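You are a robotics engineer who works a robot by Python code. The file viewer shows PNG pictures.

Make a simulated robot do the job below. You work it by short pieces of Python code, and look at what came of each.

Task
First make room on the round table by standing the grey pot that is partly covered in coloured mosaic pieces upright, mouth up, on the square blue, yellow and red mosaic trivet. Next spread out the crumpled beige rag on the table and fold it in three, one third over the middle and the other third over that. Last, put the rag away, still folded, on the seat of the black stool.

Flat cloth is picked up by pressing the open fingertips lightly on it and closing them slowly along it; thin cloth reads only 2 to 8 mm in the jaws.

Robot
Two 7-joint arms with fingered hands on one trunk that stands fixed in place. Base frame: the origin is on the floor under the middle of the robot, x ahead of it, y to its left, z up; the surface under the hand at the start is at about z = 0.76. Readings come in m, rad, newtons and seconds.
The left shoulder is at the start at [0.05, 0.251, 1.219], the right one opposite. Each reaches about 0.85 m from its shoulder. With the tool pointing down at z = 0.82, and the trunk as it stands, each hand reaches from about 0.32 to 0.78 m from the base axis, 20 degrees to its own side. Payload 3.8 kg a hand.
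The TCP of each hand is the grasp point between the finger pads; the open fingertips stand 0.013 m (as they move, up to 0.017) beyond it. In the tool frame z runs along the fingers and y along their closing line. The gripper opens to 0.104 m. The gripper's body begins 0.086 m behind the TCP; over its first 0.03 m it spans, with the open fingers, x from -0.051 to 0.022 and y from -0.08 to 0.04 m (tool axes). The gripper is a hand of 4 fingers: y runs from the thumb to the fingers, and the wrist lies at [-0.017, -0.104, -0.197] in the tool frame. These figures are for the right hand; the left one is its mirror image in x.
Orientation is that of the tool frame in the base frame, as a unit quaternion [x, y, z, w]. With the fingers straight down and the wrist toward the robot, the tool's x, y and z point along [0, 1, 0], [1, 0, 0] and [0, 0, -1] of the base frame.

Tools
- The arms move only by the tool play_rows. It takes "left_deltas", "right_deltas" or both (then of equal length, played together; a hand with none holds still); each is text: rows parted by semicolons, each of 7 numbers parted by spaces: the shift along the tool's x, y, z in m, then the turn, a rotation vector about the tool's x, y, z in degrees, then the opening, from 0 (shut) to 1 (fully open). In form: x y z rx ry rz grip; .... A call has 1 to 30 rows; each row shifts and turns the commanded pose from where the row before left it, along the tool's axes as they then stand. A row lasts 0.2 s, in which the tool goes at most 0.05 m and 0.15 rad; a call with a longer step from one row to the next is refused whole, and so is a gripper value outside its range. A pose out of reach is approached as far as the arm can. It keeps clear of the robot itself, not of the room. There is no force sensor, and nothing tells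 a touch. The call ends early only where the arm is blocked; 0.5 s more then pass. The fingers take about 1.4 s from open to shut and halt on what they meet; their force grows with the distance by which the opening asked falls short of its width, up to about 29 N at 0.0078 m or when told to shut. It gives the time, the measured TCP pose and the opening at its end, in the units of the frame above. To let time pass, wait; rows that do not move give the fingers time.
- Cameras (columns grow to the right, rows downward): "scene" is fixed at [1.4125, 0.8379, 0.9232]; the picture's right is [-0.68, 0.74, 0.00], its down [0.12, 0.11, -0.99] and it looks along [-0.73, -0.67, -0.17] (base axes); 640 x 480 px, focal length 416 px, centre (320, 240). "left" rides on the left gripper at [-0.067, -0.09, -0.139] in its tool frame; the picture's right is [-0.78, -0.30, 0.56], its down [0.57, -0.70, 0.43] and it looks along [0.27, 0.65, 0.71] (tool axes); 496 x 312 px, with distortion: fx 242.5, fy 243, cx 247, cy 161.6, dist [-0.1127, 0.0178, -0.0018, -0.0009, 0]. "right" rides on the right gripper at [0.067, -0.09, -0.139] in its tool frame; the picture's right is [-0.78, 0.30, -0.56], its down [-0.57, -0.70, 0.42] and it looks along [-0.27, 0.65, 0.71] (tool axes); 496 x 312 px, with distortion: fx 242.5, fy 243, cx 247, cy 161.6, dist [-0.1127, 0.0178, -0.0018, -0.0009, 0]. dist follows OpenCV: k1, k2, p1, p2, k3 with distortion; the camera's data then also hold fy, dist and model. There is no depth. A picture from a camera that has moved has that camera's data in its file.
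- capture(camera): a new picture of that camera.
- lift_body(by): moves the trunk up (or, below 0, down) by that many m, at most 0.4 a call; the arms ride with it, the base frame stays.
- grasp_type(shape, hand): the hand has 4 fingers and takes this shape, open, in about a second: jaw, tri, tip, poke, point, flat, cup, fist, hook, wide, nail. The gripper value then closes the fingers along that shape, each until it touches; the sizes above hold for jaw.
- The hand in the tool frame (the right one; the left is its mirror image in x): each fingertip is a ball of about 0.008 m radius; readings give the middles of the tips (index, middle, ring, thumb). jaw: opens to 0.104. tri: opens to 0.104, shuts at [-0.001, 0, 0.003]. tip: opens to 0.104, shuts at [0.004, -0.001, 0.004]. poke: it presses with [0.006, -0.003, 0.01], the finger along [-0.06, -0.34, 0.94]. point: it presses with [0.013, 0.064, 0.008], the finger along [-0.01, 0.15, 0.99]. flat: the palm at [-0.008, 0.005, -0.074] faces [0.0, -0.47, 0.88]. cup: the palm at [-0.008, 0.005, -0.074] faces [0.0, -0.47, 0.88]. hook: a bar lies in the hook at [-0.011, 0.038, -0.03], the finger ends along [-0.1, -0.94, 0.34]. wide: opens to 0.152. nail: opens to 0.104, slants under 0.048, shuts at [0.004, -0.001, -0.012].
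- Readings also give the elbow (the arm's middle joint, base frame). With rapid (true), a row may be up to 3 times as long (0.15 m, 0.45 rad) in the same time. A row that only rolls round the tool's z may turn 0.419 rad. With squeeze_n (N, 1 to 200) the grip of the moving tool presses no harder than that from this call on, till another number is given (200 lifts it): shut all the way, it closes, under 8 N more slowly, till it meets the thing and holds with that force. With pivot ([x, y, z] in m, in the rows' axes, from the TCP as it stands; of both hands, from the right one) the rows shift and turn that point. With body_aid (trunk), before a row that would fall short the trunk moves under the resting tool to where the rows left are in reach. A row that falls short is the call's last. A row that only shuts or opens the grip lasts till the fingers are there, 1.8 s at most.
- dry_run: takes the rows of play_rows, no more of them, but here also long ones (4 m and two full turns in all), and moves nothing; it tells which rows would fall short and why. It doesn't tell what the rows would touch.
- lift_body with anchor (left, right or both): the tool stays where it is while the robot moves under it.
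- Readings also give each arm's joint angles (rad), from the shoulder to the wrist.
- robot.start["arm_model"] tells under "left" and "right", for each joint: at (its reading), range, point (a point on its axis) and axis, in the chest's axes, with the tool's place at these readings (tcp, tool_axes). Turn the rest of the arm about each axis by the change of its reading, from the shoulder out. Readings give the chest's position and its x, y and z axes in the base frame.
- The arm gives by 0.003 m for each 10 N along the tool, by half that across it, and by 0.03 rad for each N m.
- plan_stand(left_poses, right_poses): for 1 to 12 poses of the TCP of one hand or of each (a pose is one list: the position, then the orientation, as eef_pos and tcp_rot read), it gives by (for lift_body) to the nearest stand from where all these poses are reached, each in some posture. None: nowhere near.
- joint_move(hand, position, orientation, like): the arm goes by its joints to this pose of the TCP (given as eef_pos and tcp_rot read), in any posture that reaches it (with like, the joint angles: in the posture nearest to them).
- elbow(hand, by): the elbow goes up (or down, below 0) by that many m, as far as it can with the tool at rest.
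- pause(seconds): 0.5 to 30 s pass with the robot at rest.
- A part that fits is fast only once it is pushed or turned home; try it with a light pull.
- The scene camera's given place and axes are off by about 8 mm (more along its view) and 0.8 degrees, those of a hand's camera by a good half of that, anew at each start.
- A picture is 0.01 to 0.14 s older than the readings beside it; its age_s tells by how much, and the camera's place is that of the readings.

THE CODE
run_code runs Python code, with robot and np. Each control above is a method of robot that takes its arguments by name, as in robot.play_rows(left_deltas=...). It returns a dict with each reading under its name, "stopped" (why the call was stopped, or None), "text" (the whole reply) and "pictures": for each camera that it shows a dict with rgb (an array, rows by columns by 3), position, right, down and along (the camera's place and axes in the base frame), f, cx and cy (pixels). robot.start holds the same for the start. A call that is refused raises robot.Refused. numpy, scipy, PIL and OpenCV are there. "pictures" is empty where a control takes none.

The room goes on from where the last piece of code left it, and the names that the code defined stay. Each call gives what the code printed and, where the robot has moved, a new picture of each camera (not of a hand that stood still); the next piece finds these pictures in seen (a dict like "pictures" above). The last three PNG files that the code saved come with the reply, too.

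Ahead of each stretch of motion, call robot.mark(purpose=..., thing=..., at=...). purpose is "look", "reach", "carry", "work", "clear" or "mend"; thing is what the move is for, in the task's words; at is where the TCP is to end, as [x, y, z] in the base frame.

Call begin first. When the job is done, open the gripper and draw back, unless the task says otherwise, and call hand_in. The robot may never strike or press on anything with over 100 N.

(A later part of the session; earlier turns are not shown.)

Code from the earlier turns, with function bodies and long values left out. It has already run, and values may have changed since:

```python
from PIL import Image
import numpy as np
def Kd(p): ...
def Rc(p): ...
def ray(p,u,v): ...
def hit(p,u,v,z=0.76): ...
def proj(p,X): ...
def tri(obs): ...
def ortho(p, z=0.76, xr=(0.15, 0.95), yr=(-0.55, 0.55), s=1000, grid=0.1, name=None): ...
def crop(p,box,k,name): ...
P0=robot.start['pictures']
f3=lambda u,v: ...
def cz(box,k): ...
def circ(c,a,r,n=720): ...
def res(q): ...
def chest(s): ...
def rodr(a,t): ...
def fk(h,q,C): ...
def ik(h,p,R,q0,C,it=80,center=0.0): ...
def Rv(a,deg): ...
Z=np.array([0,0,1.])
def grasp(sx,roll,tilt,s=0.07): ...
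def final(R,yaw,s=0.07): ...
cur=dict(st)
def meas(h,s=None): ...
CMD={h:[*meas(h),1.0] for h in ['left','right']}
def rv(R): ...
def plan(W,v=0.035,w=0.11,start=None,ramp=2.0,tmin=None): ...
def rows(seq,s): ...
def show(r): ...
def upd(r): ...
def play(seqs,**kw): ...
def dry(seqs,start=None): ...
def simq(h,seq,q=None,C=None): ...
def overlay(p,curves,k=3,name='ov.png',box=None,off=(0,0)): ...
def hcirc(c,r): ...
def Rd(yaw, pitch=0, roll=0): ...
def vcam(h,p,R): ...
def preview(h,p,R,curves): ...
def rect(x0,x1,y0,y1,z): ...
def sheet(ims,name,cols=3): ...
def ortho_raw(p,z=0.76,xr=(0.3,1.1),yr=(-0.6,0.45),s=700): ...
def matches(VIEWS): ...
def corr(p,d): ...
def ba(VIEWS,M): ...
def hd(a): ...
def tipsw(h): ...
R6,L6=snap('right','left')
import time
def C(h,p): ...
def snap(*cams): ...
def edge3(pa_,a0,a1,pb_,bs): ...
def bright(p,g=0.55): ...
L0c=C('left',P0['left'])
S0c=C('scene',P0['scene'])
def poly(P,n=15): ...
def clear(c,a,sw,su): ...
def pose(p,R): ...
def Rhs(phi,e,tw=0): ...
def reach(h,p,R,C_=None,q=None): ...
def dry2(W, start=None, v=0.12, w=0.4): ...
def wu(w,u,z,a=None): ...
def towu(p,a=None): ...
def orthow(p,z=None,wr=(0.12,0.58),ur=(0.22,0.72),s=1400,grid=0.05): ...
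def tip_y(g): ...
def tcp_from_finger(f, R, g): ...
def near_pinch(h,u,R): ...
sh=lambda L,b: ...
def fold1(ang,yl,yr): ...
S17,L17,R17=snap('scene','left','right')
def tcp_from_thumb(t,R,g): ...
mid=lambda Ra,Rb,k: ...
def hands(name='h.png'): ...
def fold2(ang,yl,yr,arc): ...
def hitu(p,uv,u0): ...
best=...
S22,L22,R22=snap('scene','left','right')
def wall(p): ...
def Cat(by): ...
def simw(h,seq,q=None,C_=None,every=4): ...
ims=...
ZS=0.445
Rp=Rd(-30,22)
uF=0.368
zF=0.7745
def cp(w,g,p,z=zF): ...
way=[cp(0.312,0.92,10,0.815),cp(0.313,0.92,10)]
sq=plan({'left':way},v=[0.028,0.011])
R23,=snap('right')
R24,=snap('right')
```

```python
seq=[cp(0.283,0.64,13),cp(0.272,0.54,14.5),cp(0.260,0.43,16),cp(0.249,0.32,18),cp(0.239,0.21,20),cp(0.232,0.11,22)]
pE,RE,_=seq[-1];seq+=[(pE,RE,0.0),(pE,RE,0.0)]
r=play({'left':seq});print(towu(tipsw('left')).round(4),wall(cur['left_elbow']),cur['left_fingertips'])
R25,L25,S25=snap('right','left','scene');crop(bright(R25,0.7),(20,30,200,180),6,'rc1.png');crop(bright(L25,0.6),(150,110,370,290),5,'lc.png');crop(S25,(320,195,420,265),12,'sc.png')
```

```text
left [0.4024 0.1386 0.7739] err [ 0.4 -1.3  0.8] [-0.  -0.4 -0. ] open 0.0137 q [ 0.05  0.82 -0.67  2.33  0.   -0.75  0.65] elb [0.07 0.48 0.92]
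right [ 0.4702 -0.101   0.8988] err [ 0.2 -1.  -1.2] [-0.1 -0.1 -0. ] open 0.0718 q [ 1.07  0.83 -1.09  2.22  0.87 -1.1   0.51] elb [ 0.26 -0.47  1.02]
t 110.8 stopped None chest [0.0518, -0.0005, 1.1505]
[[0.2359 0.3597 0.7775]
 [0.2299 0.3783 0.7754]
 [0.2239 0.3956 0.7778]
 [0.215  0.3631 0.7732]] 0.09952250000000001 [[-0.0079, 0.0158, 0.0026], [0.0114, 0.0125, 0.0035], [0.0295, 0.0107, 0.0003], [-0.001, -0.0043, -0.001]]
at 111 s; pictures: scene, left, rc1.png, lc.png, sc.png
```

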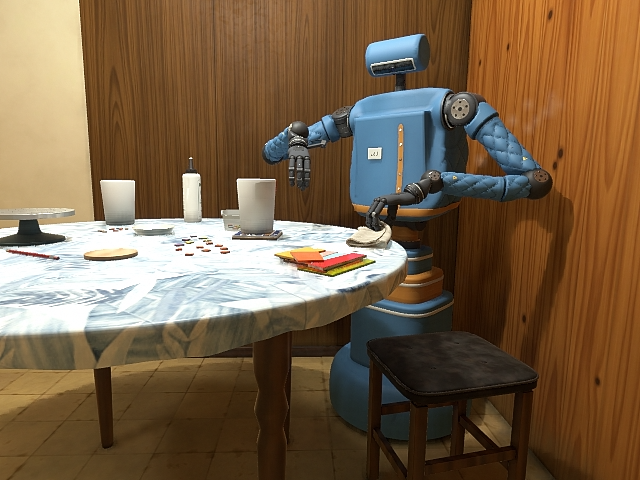

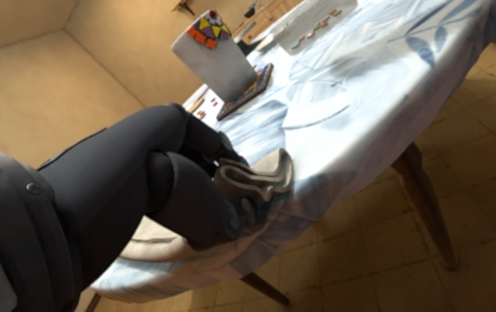

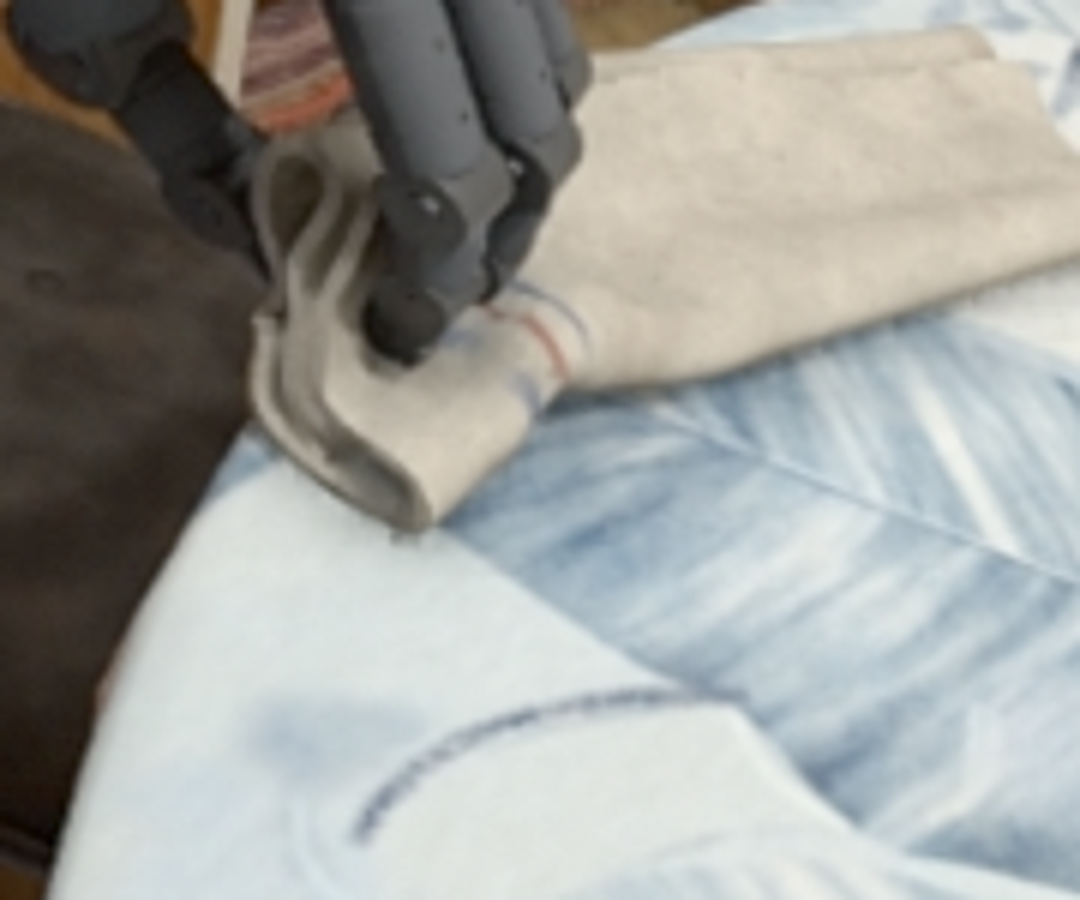

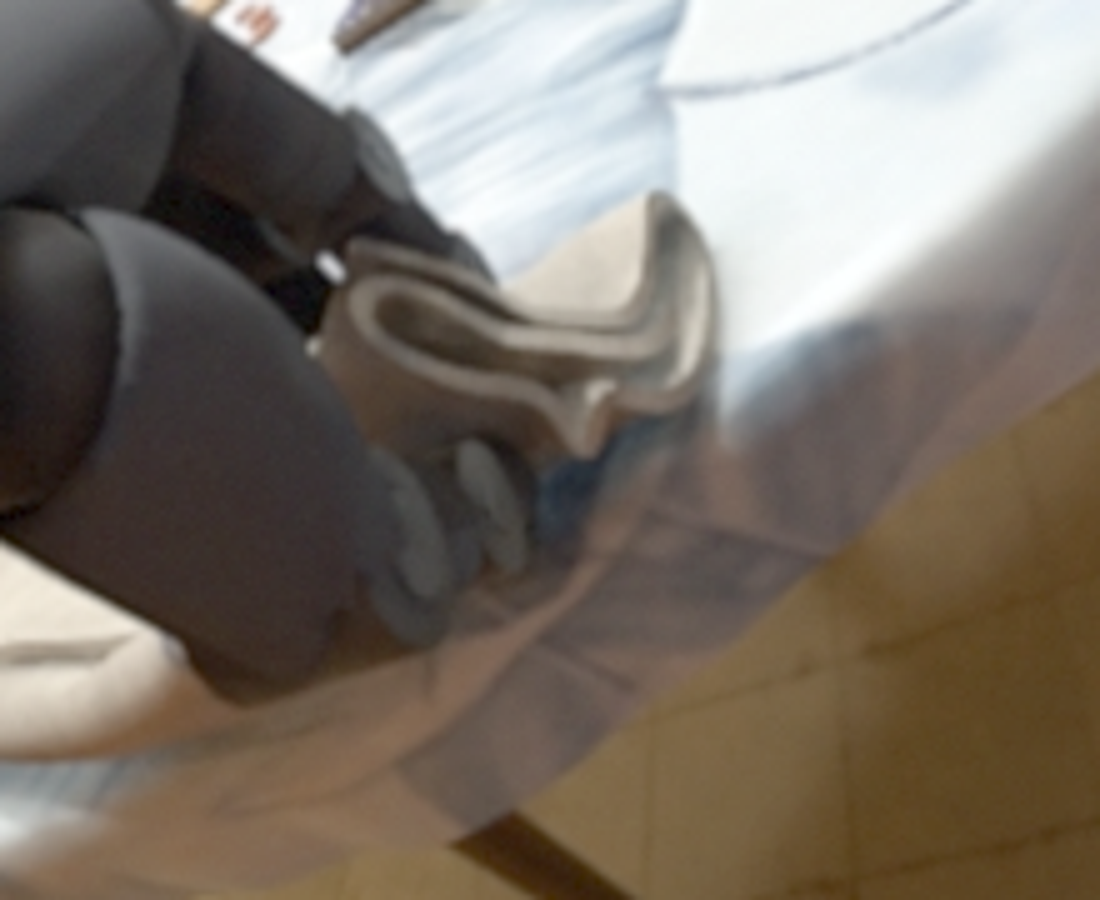

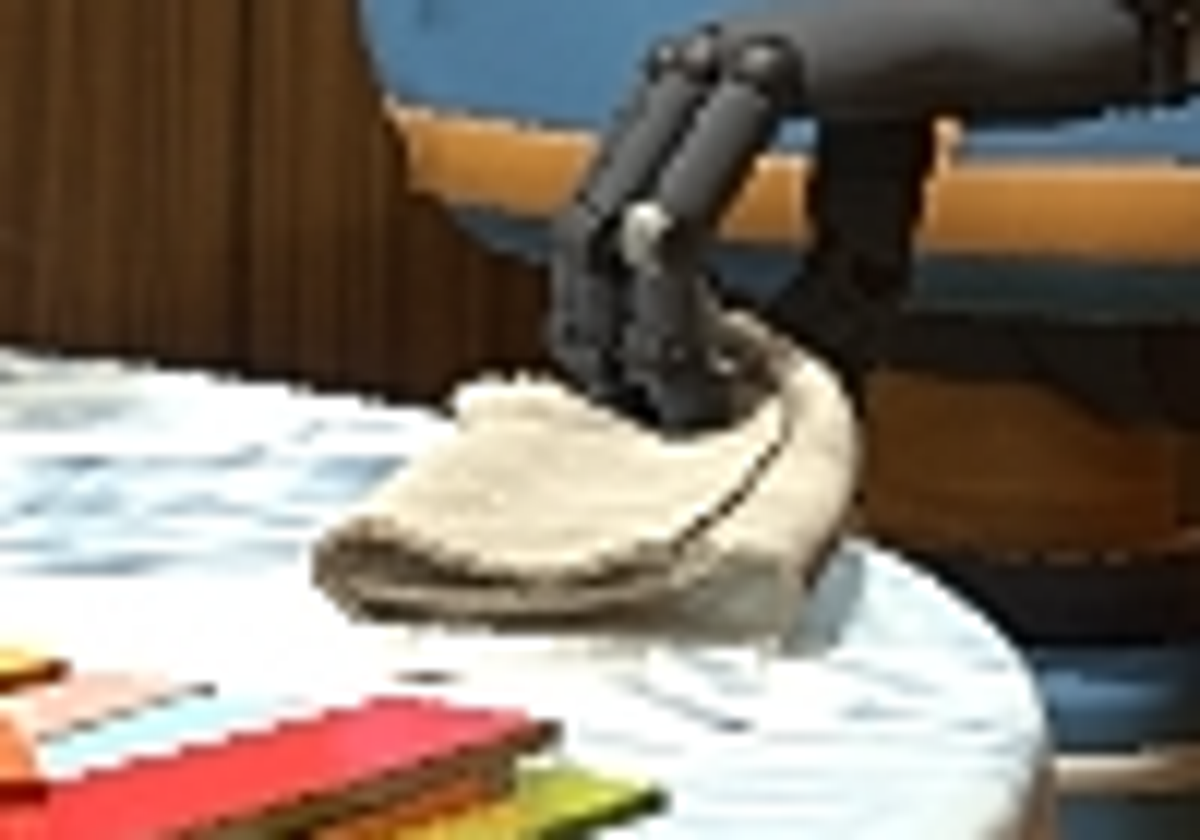

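```python
Rp=CMD['left'][1];Rh=Rhs(-48,-18)
lift=[(wu(0.24,0.38,0.815),mid(Rp,Rh,0.15),0),(wu(0.275,0.43,0.92),mid(Rp,Rh,0.6),0),(wu(0.30,0.53,1.04),Rh,0)]
down=[(np.array([0.535,0.39,1.035]),Rhs(-55,-15),0),(np.array([0.515,0.41,0.9]),Rhs(-72,-15),0),(np.array([0.515,0.40,0.745]),Rhs(-82,-15),0)]
sq=plan({'left':lift+down},v=0.025)
simw('left',sq['left'],every=3);print(dry2({'left':lift+down}))
```

```text
0 [0.41 0.14 0.78] e0.000 m0.19 elb [0.08 0.47 0.91] wall 0.10 wr [0.27 0.24 0.92] wall 0.40 [ 0.1  0.8 -0.7  2.3  0.  -0.8  0.7]
   3 [0.44 0.14 0.83] e0.000 m0.16 elb [0.08 0.46 0.9 ] wall 0.12 wr [0.29 0.25 0.95] wall 0.41 [ 0.1  0.8 -0.5  2.4  0.1 -0.8  0.9]
   6 [0.46 0.14 0.88] e0.000 m0.14 elb [0.08 0.44 0.89] wall 0.13 wr [0.3  0.26 0.98] wall 0.41 [ 0.1  0.7 -0.4  2.4  0.2 -0.8  1. ]
   9 [0.49 0.16 0.93] e0.000 m0.12 elb [0.09 0.41 0.87] wall 0.16 wr [0.31 0.26 1.  ] wall 0.42 [ 0.1  0.5 -0.2  2.4  0.2 -0.9  1.2]
   12 [0.54 0.18 1.  ] e0.000 m0.15 elb [0.14 0.36 0.86] wall 0.23 wr [0.34 0.26 1.05] wall 0.44 [ 0.3  0.4 -0.1  2.4  0.2 -1.1  1.4]
   15 [0.57 0.21 1.04] e0.000 m0.20 elb [0.18 0.36 0.86] wall 0.26 wr [0.36 0.29 1.08] wall 0.44 [ 0.4  0.3 -0.   2.3  0.3 -1.2  1.6]
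   18 [0.56 0.29 1.04] e0.000 m0.25 elb [0.14 0.41 0.88] wall 0.19 wr [0.36 0.37 1.08] wall 0.37 [ 0.3  0.5  0.2  2.3  0.6 -1.   1.5]
   21 [0.54 0.37 1.04] e0.000 m0.40 elb [0.09 0.47 0.91] wall 0.12 wr [0.34 0.47 1.07] wall 0.29 [ 0.1  0.7  0.4  2.1  1.1 -0.9  1.2]
   24 [0.53 0.4  1.01] e0.000 m0.53 elb [0.07 0.48 0.92] wall 0.10 wr [0.34 0.51 1.05] wall 0.25 [ 0.   0.7  0.5  2.   1.4 -0.8  0.9]
   27 [0.52 0.41 0.93] e0.000 m0.83 elb [0.07 0.46 0.9 ] wall 0.11 wr [0.35 0.55 0.96] wall 0.23 [ 0.   0.7  0.4  1.7  1.8 -0.9  0.4]
   30 [0.52 0.41 0.85] e0.000 m0.92 elb [0.1  0.44 0.89] wall 0.14 wr [0.37 0.57 0.88] wall 0.23 [ 0.1  0.6  0.4  1.4  1.9 -1.1  0. ]
   33 [0.52 0.4  0.78] e0.000 m0.78 elb [0.13 0.43 0.89] wall 0.18 wr [0.38 0.58 0.81] wall 0.23 [ 0.3  0.6  0.3  1.1  1.9 -1.2 -0.3]
   35 [0.52 0.4  0.74] e0.000 m0.74 elb [0.15 0.42 0.89] wall 0.19 wr [0.38 0.58 0.78] wall 0.24 [ 0.3  0.5  0.3  0.9  1.9 -1.3 -0.4]
maxerr 0.0000 minmargin 0.12 elbow-wall 0.095 wrist-wall 0.227
(30, 2, ['every row is in reach'])
at 111 s; pictures: scene
```

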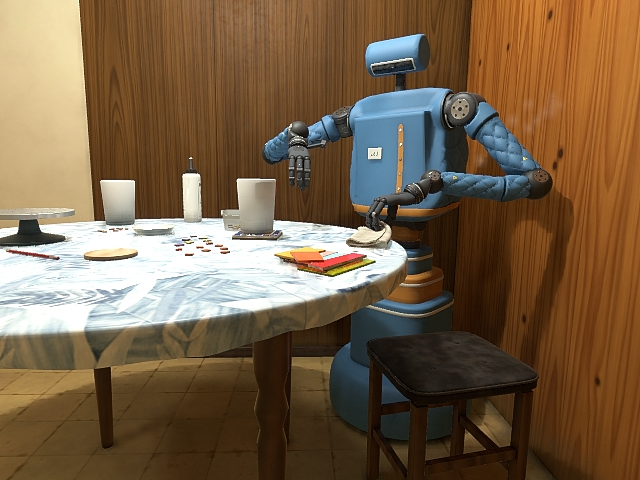

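```python
robot.mark(purpose='carry',thing='folded beige rag to the seat of the black stool',at=[0.28,0.355,0.478])
sq=plan({'left':lift},v=0.02,ramp=3)
r=play(sq);print(wall(cur['left_elbow']),cur['left_fingertips'])
R26,L26,S26=snap('right','left','scene');crop(bright(R26,0.7),(0,0,300,200),4,'rc1.png');crop(S26,(300,90,430,260),7,'sc.png')
```

```text
left [0.5704 0.2133 1.0386] err [-0.1  0.1 -1.4] [0.2 0.2 0.1] open 0.0008 q [ 0.39  0.32 -0.04  2.33  0.3  -1.21  1.54] elb [0.18 0.35 0.86]
right [ 0.4704 -0.1011  0.8988] err [ 0.4 -1.1 -1.2] [-0.1 -0.1 -0. ] open 0.0718 q [ 1.07  0.84 -1.09  2.23  0.87 -1.1   0.51] elb [ 0.26 -0.47  1.02]
t 115.1 stopped None chest [0.0512, -0.0002, 1.1501]
0.259756 [[-0.008, 0.0128, 0.0033], [0.0109, 0.0102, 0.0075], [0.0301, 0.0015, 0.0008], [0.0012, -0.0049, 0.0012]]
at 115 s; pictures: scene, left, rc1.png, sc.png
```

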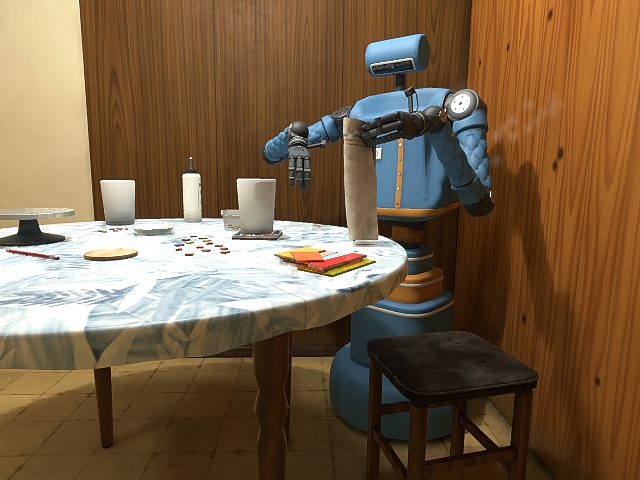

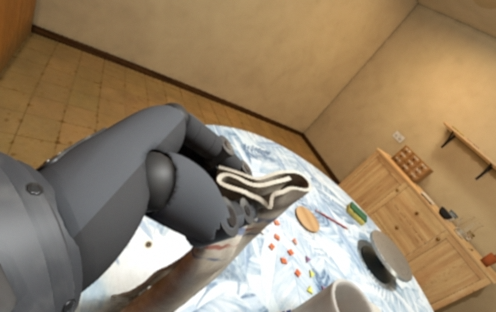

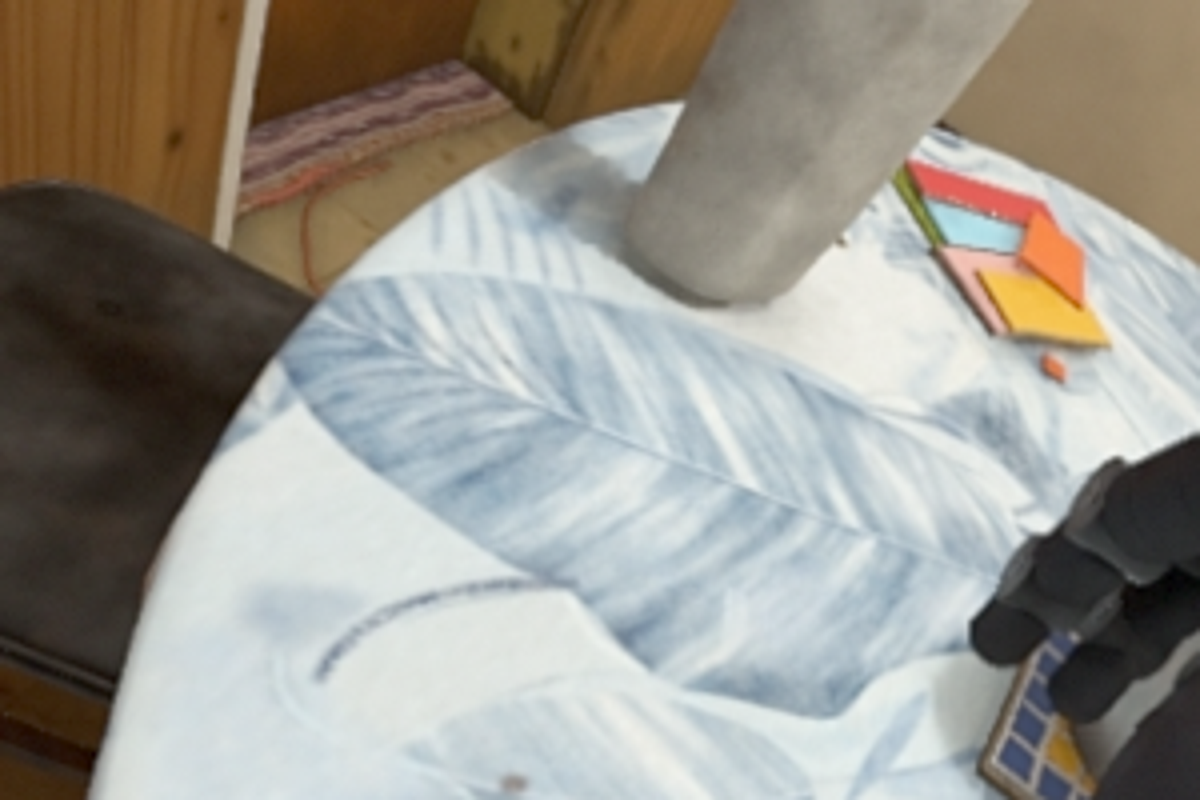

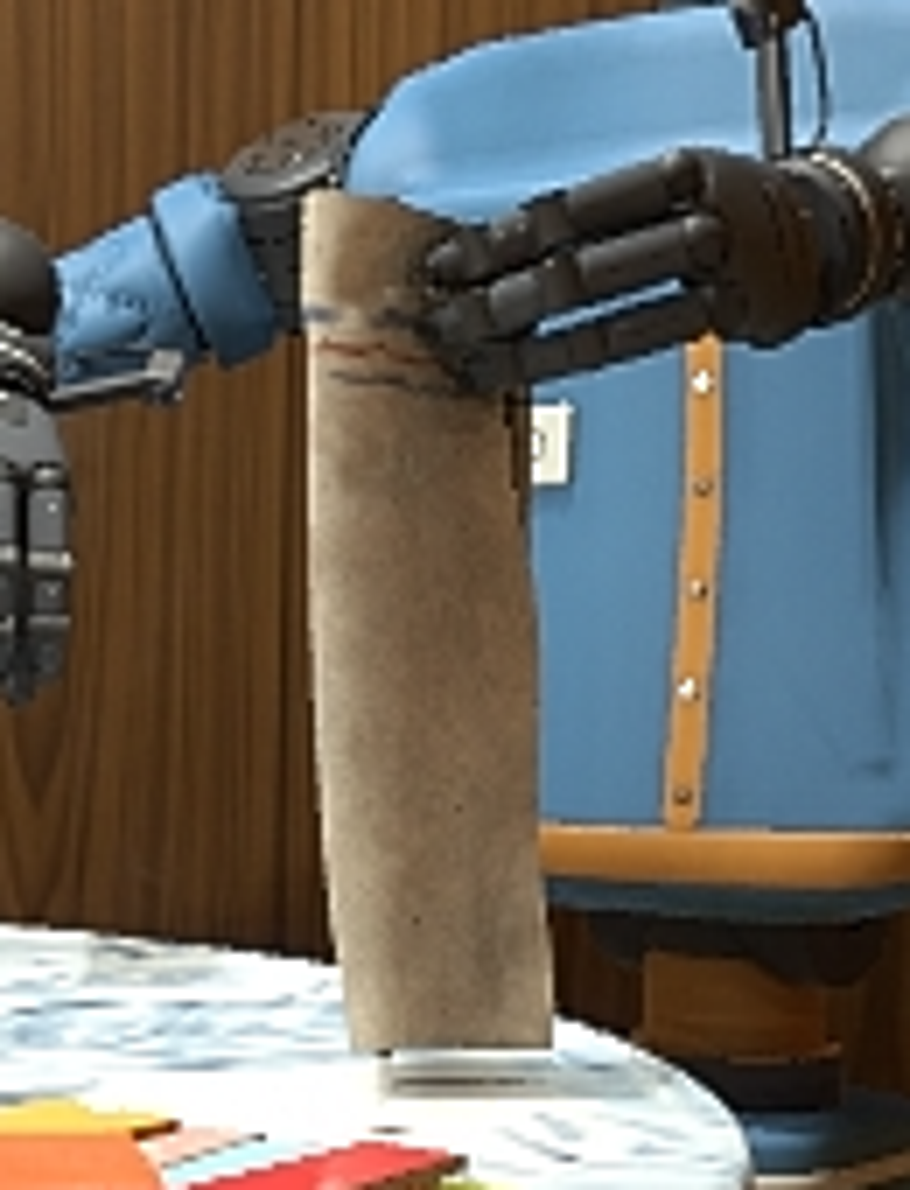

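```python
down=[(np.array([0.555,0.30,1.048]),Rhs(-50,-16),0),(np.array([0.53,0.40,1.035]),Rhs(-55,-15),0),(np.array([0.522,0.412,0.9]),Rhs(-72,-15),0),(np.array([0.53,0.402,0.745]),Rhs(-82,-15),0)]
sq=plan({'left':down},v=[0.022,0.022,0.028,0.028],ramp=3)
simw('left',sq['left'],every=0);print(len(sq['left']))
robot.mark(purpose='carry',thing='folded beige rag to the seat of the black stool',at=[0.265,0.36,0.475])
r=play(sq);print(wall(cur['left_elbow']),cur['left_fingertips']);time.sleep(0.5)
L27,S27=snap('left','scene');crop(S27,(350,200,560,420),5,'sc.png')
```

```text
maxerr 0.0000 minmargin 0.21 elbow-wall 0.102 wrist-wall 0.231
22
left [0.5293 0.4042 0.7419] err [-0.7  2.2 -3.1] [-0.3  0.1  0.2] open 0.0007 q [ 0.41  0.51  0.32  0.81  1.81 -1.31 -0.41] elb [0.17 0.42 0.89]
right [ 0.4706 -0.0993  0.8982] err [ 0.6  0.7 -1.8] [-0.1 -0.1 -0. ] open 0.0718 q [ 1.07  0.84 -1.09  2.23  0.87 -1.1   0.51] elb [ 0.26 -0.47  1.02]
t 120.2 stopped None chest [0.0523, 0.0011, 1.1498]
0.21098850000000002 [[-0.0082, 0.0126, 0.0037], [0.0109, 0.0085, 0.0074], [0.0301, 0.0015, 0.0008], [0.0009, -0.0052, 0.0007]]
at 121 s; pictures: scene, left, sc.png
```

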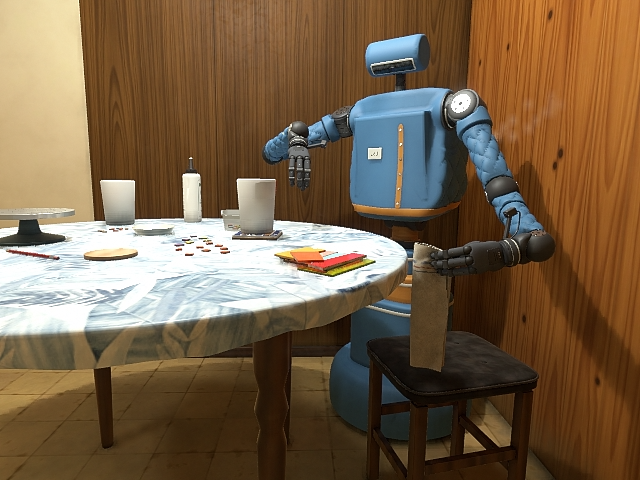

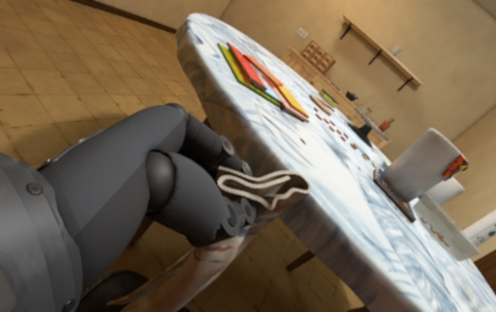

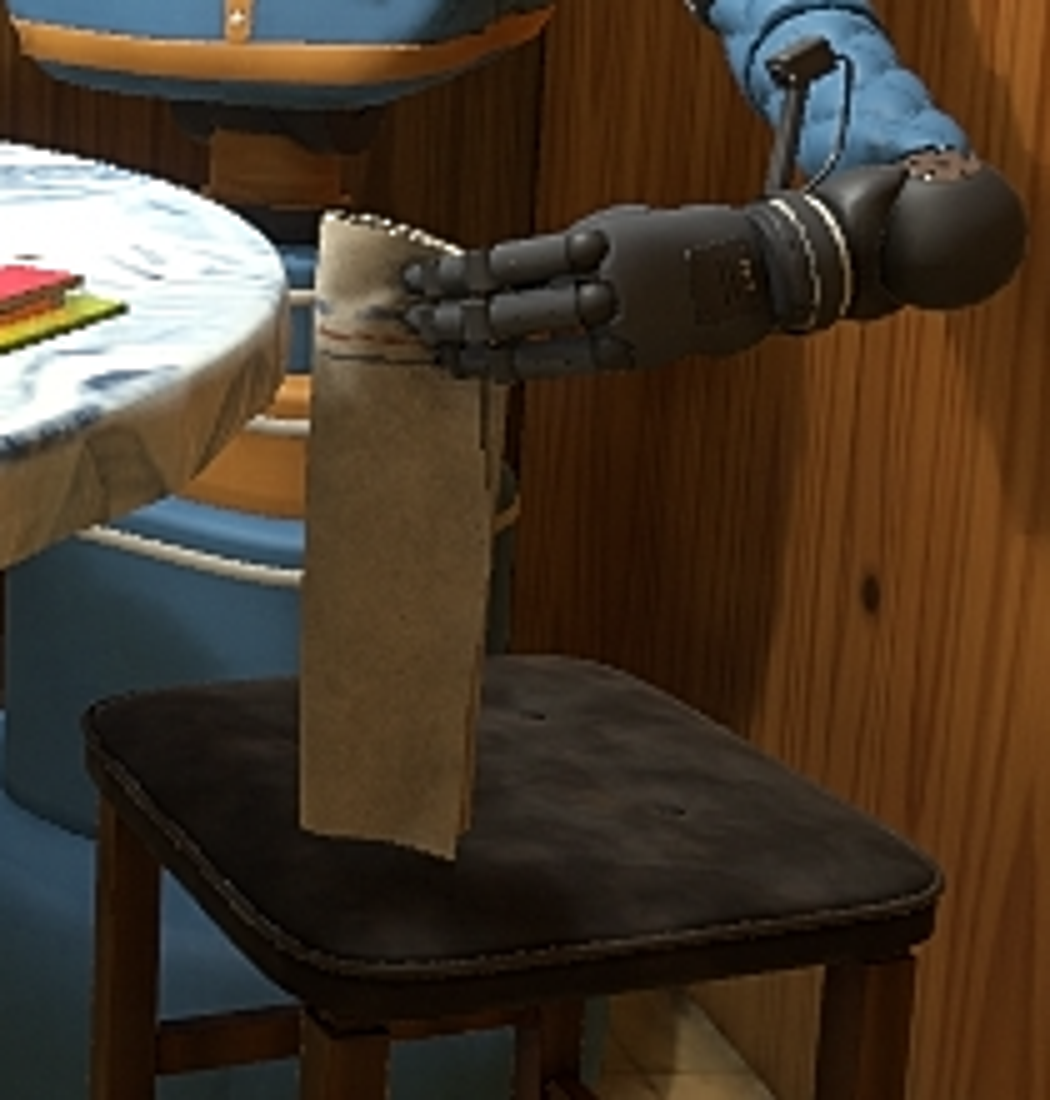

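```python
fs=cz((350,200),5)
for a in [(300,828),(380,840),(455,860)]:
    r_=ray(S27,*fs(*a));o=S27['position'];n=hd(8);print((o+r_*(n@np.array([0.535,0.404,0])-n@o)/(n@r_)).round(3))
Ra=CMD['left'][1];Re=Rd(-57,24);dirn=hd(11);T0=np.array([0.533,0.401,0])
prof=[(0.008,0.272,0.0),(0.035,0.255,0.08),(0.09,0.218,0.25),(0.16,0.152,0.5),(0.225,0.082,0.8),(0.272,0.028,1.0)]
lay=[(T0-dirn*s+Z*(ZS+h),mid(Ra,Re,k),0) for s,h,k in prof]
fin=lay[-1][0]+Re@[0,tip_y(0)+0.004,0.004];print(lay[-1][0],fin)
def rel(g,p,z): 
    R=Rd(-57,p);f=fin.copy();f[2]=z;return (tcp_from_finger(f,R,g),R,g)
release=[rel(0.15,18,0.470),rel(0.35,11,0.468),rel(0.6,7,0.467),rel(0.9,5,0.467)]
for p,R,g in release: print('thumb',(p+R@[0,-tip_y(g),0.003]).round(3))
out=[(release[-1][0]+Z*0.05+[0.01,0,0],Rd(-55,3),0.9),(np.array([0.33,0.39,0.64]),Rd(-45,3),0.9)]
sq=plan({'left':lay+release+out},v=0.02);simw('left',sq['left'],every=3);print(dry2({'left':lay+release+out}))
```

```text
[0.542 0.351 0.462]
[0.537 0.392 0.467]
[0.532 0.429 0.467]
[0.26599741 0.34909995 0.473     ] [0.27285413 0.33854152 0.47422666]
thumb [0.256 0.364 0.461]
thumb [0.245 0.382 0.459]
thumb [0.23  0.404 0.458]
thumb [0.213 0.43  0.458]
   0 [0.53 0.4  0.74] e0.000 m0.69 elb [0.18 0.42 0.89] wall 0.22 wr [0.4  0.58 0.77] wall 0.24 [ 0.4  0.5  0.3  0.7  1.8 -1.3 -0.5]
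   3 [0.5  0.39 0.7 ] e0.000 m0.65 elb [0.17 0.41 0.89] wall 0.21 wr [0.37 0.58 0.74] wall 0.23 [ 0.4  0.5  0.3  0.7  1.8 -1.4 -0.7]
   6 [0.45 0.38 0.67] e0.000 m0.61 elb [0.14 0.41 0.87] wall 0.19 wr [0.34 0.57 0.72] wall 0.21 [ 0.3  0.5  0.3  0.8  1.8 -1.4 -0.9]
   9 [0.4  0.38 0.63] e0.000 m0.59 elb [0.12 0.41 0.87] wall 0.18 wr [0.31 0.56 0.7 ] wall 0.19 [ 0.2  0.5  0.3  0.8  1.8 -1.4 -1.2]
   12 [0.36 0.37 0.58] e0.000 m0.59 elb [0.1  0.4  0.86] wall 0.17 wr [0.27 0.55 0.67] wall 0.18 [ 0.1  0.4  0.3  0.8  1.8 -1.4 -1.5]
   15 [0.32 0.36 0.54] e0.000 m0.63 elb [0.08 0.39 0.86] wall 0.17 wr [0.24 0.54 0.65] wall 0.17 [ 0.1  0.4  0.3  0.8  1.8 -1.4 -1.8]
   18 [0.28 0.35 0.49] e0.000 m0.60 elb [0.07 0.38 0.85] wall 0.17 wr [0.2  0.52 0.62] wall 0.15 [ 0.   0.4  0.3  0.6  1.7 -1.4 -2.3]
   21 [0.26 0.35 0.47] e0.000 m0.76 elb [0.03 0.37 0.85] wall 0.15 wr [0.19 0.49 0.63] wall 0.17 [-0.1  0.4  0.2  0.9  1.6 -1.2 -2.2]
   24 [0.25 0.37 0.47] e0.000 m0.79 elb [0.01 0.38 0.86] wall 0.13 wr [0.2  0.49 0.65] wall 0.17 [-0.2  0.4  0.2  1.   1.5 -1.  -2. ]
   27 [0.24 0.38 0.47] e0.000 m0.82 elb [-0.    0.39  0.86] wall 0.11 wr [0.19 0.49 0.66] wall 0.17 [-0.2  0.4  0.2  1.1  1.5 -1.  -1.9]
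   30 [0.26 0.38 0.54] e0.000 m0.80 elb [-0.04  0.41  0.88] wall 0.08 wr [0.21 0.49 0.73] wall 0.18 [-0.3  0.5  0.2  1.5  1.4 -1.  -1.6]
   33 [0.29 0.39 0.59] e0.000 m0.77 elb [-0.04  0.42  0.9 ] wall 0.06 wr [0.23 0.48 0.78] wall 0.20 [-0.4  0.5  0.2  1.7  1.3 -1.  -1.4]
   36 [0.32 0.39 0.63] e0.000 m0.75 elb [-0.03  0.43  0.9 ] wall 0.06 wr [0.26 0.48 0.82] wall 0.22 [-0.4  0.6  0.3  1.8  1.3 -1.  -1.1]
   37 [0.33 0.39 0.64] e0.000 m0.74 elb [-0.03  0.44  0.9 ] wall 0.06 wr [0.26 0.48 0.83] wall 0.22 [-0.3  0.6  0.3  1.8  1.3 -1.  -1.1]
maxerr 0.0000 minmargin 0.56 elbow-wall 0.059 wrist-wall 0.152
(29, 1, ['every row is in reach'])
at 121 s; pictures: scene
```

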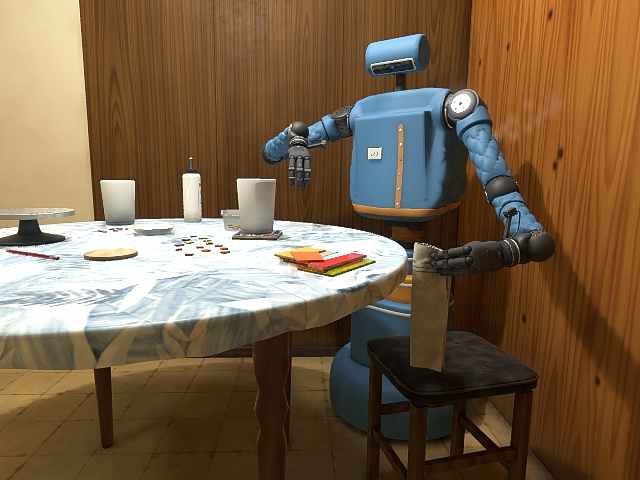

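```python
prof=[(0.008,0.280,0.0),(0.035,0.262,0.08),(0.09,0.224,0.25),(0.16,0.157,0.5),(0.226,0.086,0.8),(0.274,0.031,1.0)]
lay=[(T0-dirn*s+Z*(ZS+h),mid(Ra,Re,k),0) for s,h,k in prof]
robot.mark(purpose='carry',thing='folded beige rag onto the seat of the black stool',at=lay[-1][0].round(3).tolist())
sq=plan({'left':lay},v=[0.012,0.014,0.018,0.02,0.02,0.015],ramp=3);print(len(sq['left']))
r=play(sq);print(wall(cur['left_elbow']),tipsw('left').round(3))
L28,S28=snap('left','scene');crop(S28,(355,270,555,420),6,'sc.png')
```

```text
25
left [0.2633 0.3477 0.4744] err [-0.7 -1.  -1.6] [-0.2  0.1  0. ] open 0.0006 q [-0.01  0.34  0.36  0.7   1.64 -1.32 -2.37] elb [0.06 0.37 0.84]
right [ 0.4707 -0.0995  0.8982] err [ 0.7  0.5 -1.8] [-0.1 -0.1 -0. ] open 0.0718 q [ 1.07  0.83 -1.09  2.22  0.87 -1.1   0.51] elb [ 0.26 -0.47  1.02]
t 126.6 stopped None chest [0.0508, 0.0003, 1.1498]
0.16753 [[0.263 0.333 0.476]
 [0.278 0.346 0.47 ]
 [0.288 0.363 0.474]
 [0.258 0.352 0.47 ]]
at 127 s; pictures: scene, left, sc.png
```

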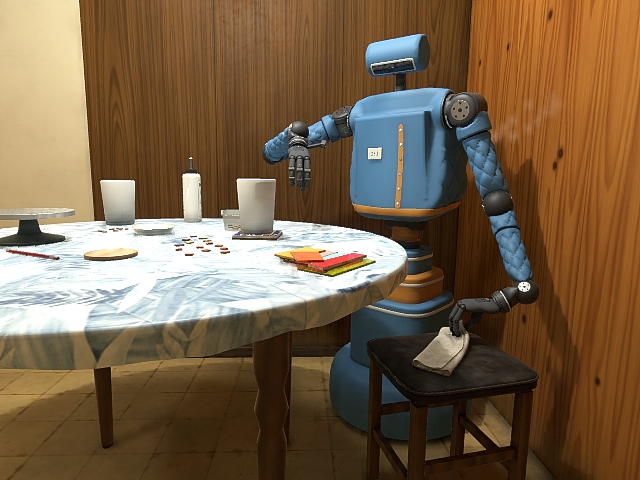

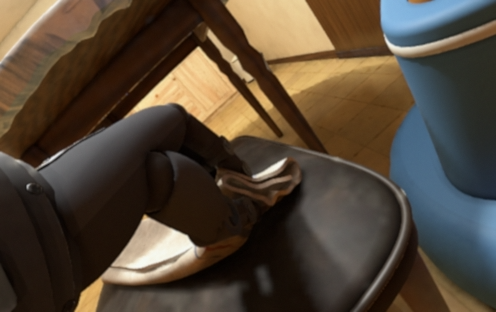

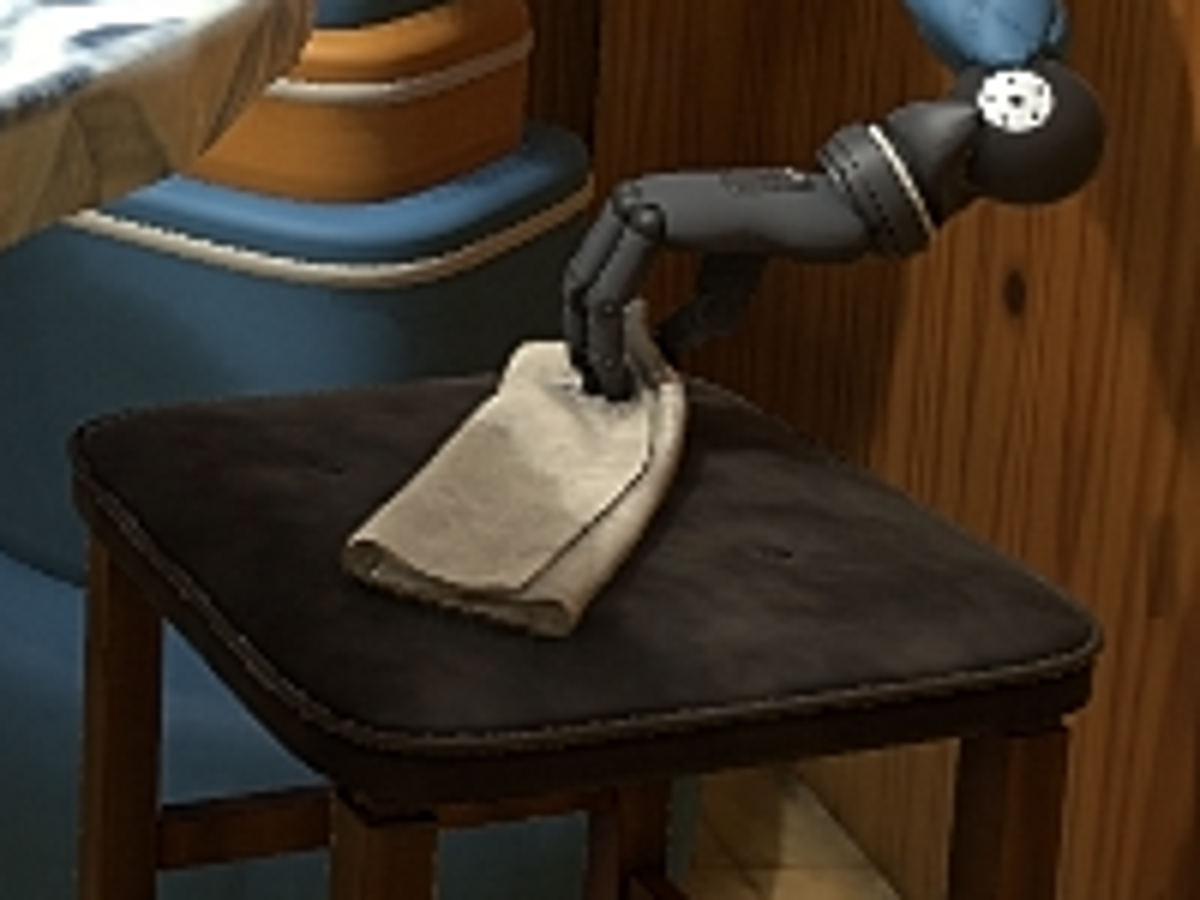

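```python
fin=CMD['left'][0]+Re@[0,tip_y(0)+0.003,0.004]
release=[rel(0.06,22,0.474),rel(0.16,17,0.472),rel(0.28,12.5,0.470),rel(0.42,9,0.469),rel(0.56,7,0.469),rel(0.70,5.5,0.469),rel(0.84,4.5,0.469),rel(0.92,4,0.470)]
print([round(float((p+R@[0,-tip_y(g),0.003])[2]),3) for p,R,g in release])
simw('left',release,every=0)
robot.mark(purpose='clear',thing='folded beige rag on the stool',at=release[-1][0].round(3).tolist())
r=play({'left':release});print(wall(cur['left_elbow']),tipsw('left').round(3))
L29,S29=snap('left','scene');crop(S29,(355,270,555,420),6,'sc.png')
p0=CMD['left'][0]
for out in ([(p0+[0.015,0.005,0.035],Rd(-57,6),0.92),(np.array([0.33,0.42,0.56]),Rd(-60,10),1.0),(np.array([0.40,0.48,0.62]),Rd(-75,10),1.0)],):
    sq=plan({'left':out},v=0.025);simw('left',sq['left'],every=2)
```

```text
[0.467, 0.463, 0.461, 0.461, 0.461, 0.461, 0.462, 0.463]
maxerr 0.0000 minmargin 0.68 elbow-wall 0.123 wrist-wall 0.157
left [0.2397 0.3856 0.4684] err [-0.2 -0.3 -1.7] [ 0.2  0.  -0.1] open 0.087 q [-0.2   0.38  0.25  1.1   1.41 -1.04 -1.98] elb [-0.    0.38  0.86]
right [ 0.4706 -0.0995  0.8982] err [ 0.6  0.5 -1.8] [-0.1 -0.1 -0. ] open 0.0718 q [ 1.07  0.83 -1.09  2.22  0.87 -1.1   0.51] elb [ 0.26 -0.47  1.02]
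t 128.7 stopped None chest [0.0506, 0.0003, 1.1497]
0.12202250000000003 [[0.261 0.33  0.471]
 [0.281 0.343 0.471]
 [0.296 0.361 0.472]
 [0.213 0.426 0.462]]
   0 [0.24 0.39 0.48] e0.000 m0.79 elb [-0.    0.38  0.86] wall 0.12 wr [0.19 0.5  0.67] wall 0.16 [-0.2  0.4  0.2  1.1  1.4 -1.1 -1.9]
   2 [0.26 0.39 0.52] e0.000 m0.83 elb [-0.01  0.39  0.87] wall 0.10 wr [0.21 0.51 0.7 ] wall 0.17 [-0.2  0.4  0.3  1.2  1.4 -1.1 -1.9]
   4 [0.3  0.41 0.54] e0.000 m0.83 elb [0.02 0.41 0.87] wall 0.11 wr [0.24 0.53 0.72] wall 0.18 [-0.1  0.5  0.3  1.2  1.5 -1.2 -1.8]
   6 [0.34 0.42 0.57] e0.000 m0.76 elb [0.05 0.43 0.88] wall 0.12 wr [0.28 0.55 0.74] wall 0.19 [-0.   0.6  0.2  1.2  1.5 -1.2 -1.8]
   8 [0.37 0.45 0.59] e0.000 m0.65 elb [0.09 0.44 0.89] wall 0.13 wr [0.33 0.58 0.77] wall 0.20 [ 0.1  0.6  0.2  1.   1.5 -1.4 -1.8]
   10 [0.39 0.47 0.62] e0.000 m0.51 elb [0.14 0.46 0.91] wall 0.16 wr [0.37 0.61 0.79] wall 0.20 [ 0.3  0.7  0.1  0.8  1.5 -1.5 -2. ]
   11 [0.4  0.48 0.62] e0.000 m0.48 elb [0.16 0.46 0.92] wall 0.17 wr [0.38 0.62 0.8 ] wall 0.20 [ 0.4  0.7  0.   0.8  1.5 -1.5 -2. ]
maxerr 0.0000 minmargin 0.48 elbow-wall 0.104 wrist-wall 0.165
at 129 s; pictures: scene, left, sc.png
```

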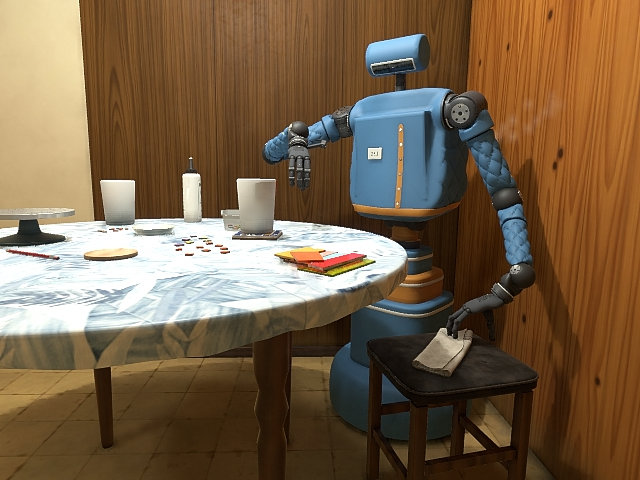

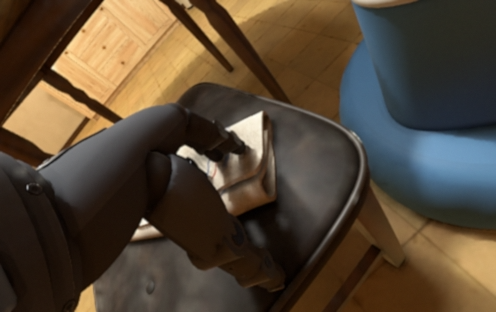

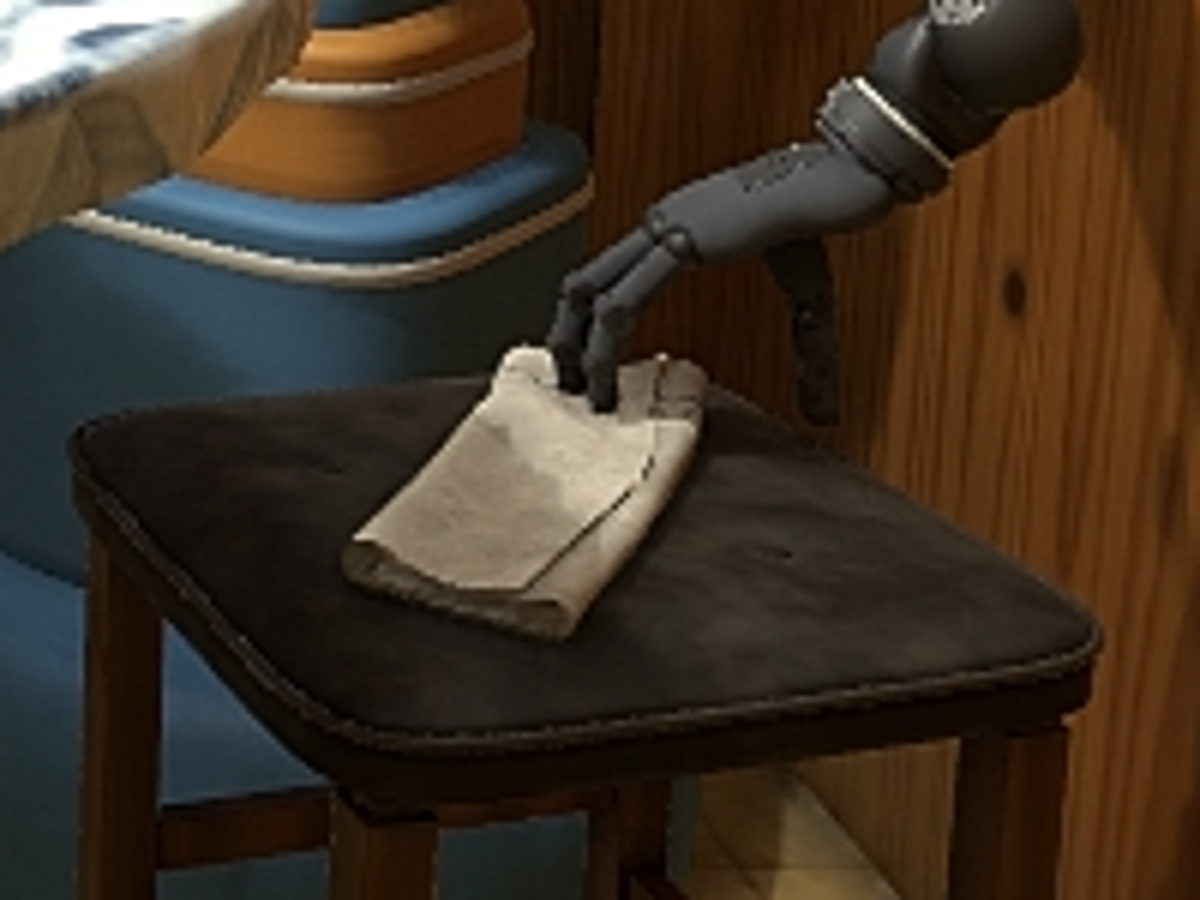

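```python
out=[(p0+[0.012,0.005,0.035],Rd(-57,6),0.92),(np.array([0.33,0.425,0.565]),Rd(-62,9),1.0),(np.array([0.41,0.485,0.635]),Rd(-75,8),1.0)]
W={'left':out,'right':[(None,None,0.8),(None,None,0.9),(None,None,1.0)]}
print(dry2(W))
robot.mark(purpose='clear',thing='folded beige rag on the stool',at=out[-1][0].tolist())
r=play(plan(W,v=[0.018,0.03,0.03]));print(wall(cur['left_elbow']));time.sleep(1)
L30,S30,R30=snap('left','scene','right')
crop(S30,(355,270,555,420),6,'sc.png')
sheet([ortho(bright(p,0.7),z=0.458,xr=(0.15,0.65),yr=(0.12,0.62),s=1300,grid=0.05) for p in (L30,S30)],'o.png',2)
a=Image.fromarray(P0['scene']['rgb']).crop((0,150,420,290)).resize((1260,420),Image.BICUBIC);b=Image.fromarray(S30['rgb']).crop((0,150,420,290)).resize((1260,420),Image.BICUBIC)
sheet([a,b],'cmp.png',1)
```

```text
(9, 1, ['every row is in reach'])
left [0.4107 0.4841 0.6324] err [ 0.7 -0.9 -2.6] [-0.5  0.1  0.1] open 0.1025 q [ 0.38  0.7   0.07  0.83  1.44 -1.55 -1.95] elb [0.16 0.46 0.92]
right [ 0.4707 -0.0993  0.8982] err [ 0.7  0.7 -1.8] [-0.2 -0.1 -0. ] open 0.0962 q [ 1.07  0.84 -1.09  2.23  0.87 -1.1   0.51] elb [ 0.26 -0.47  1.02]
t 132.7 stopped None chest [0.0528, 0.0016, 1.1501]
0.16819850000000003
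at 134 s; pictures: scene, right, left, sc.png, o.png, cmp.png
```

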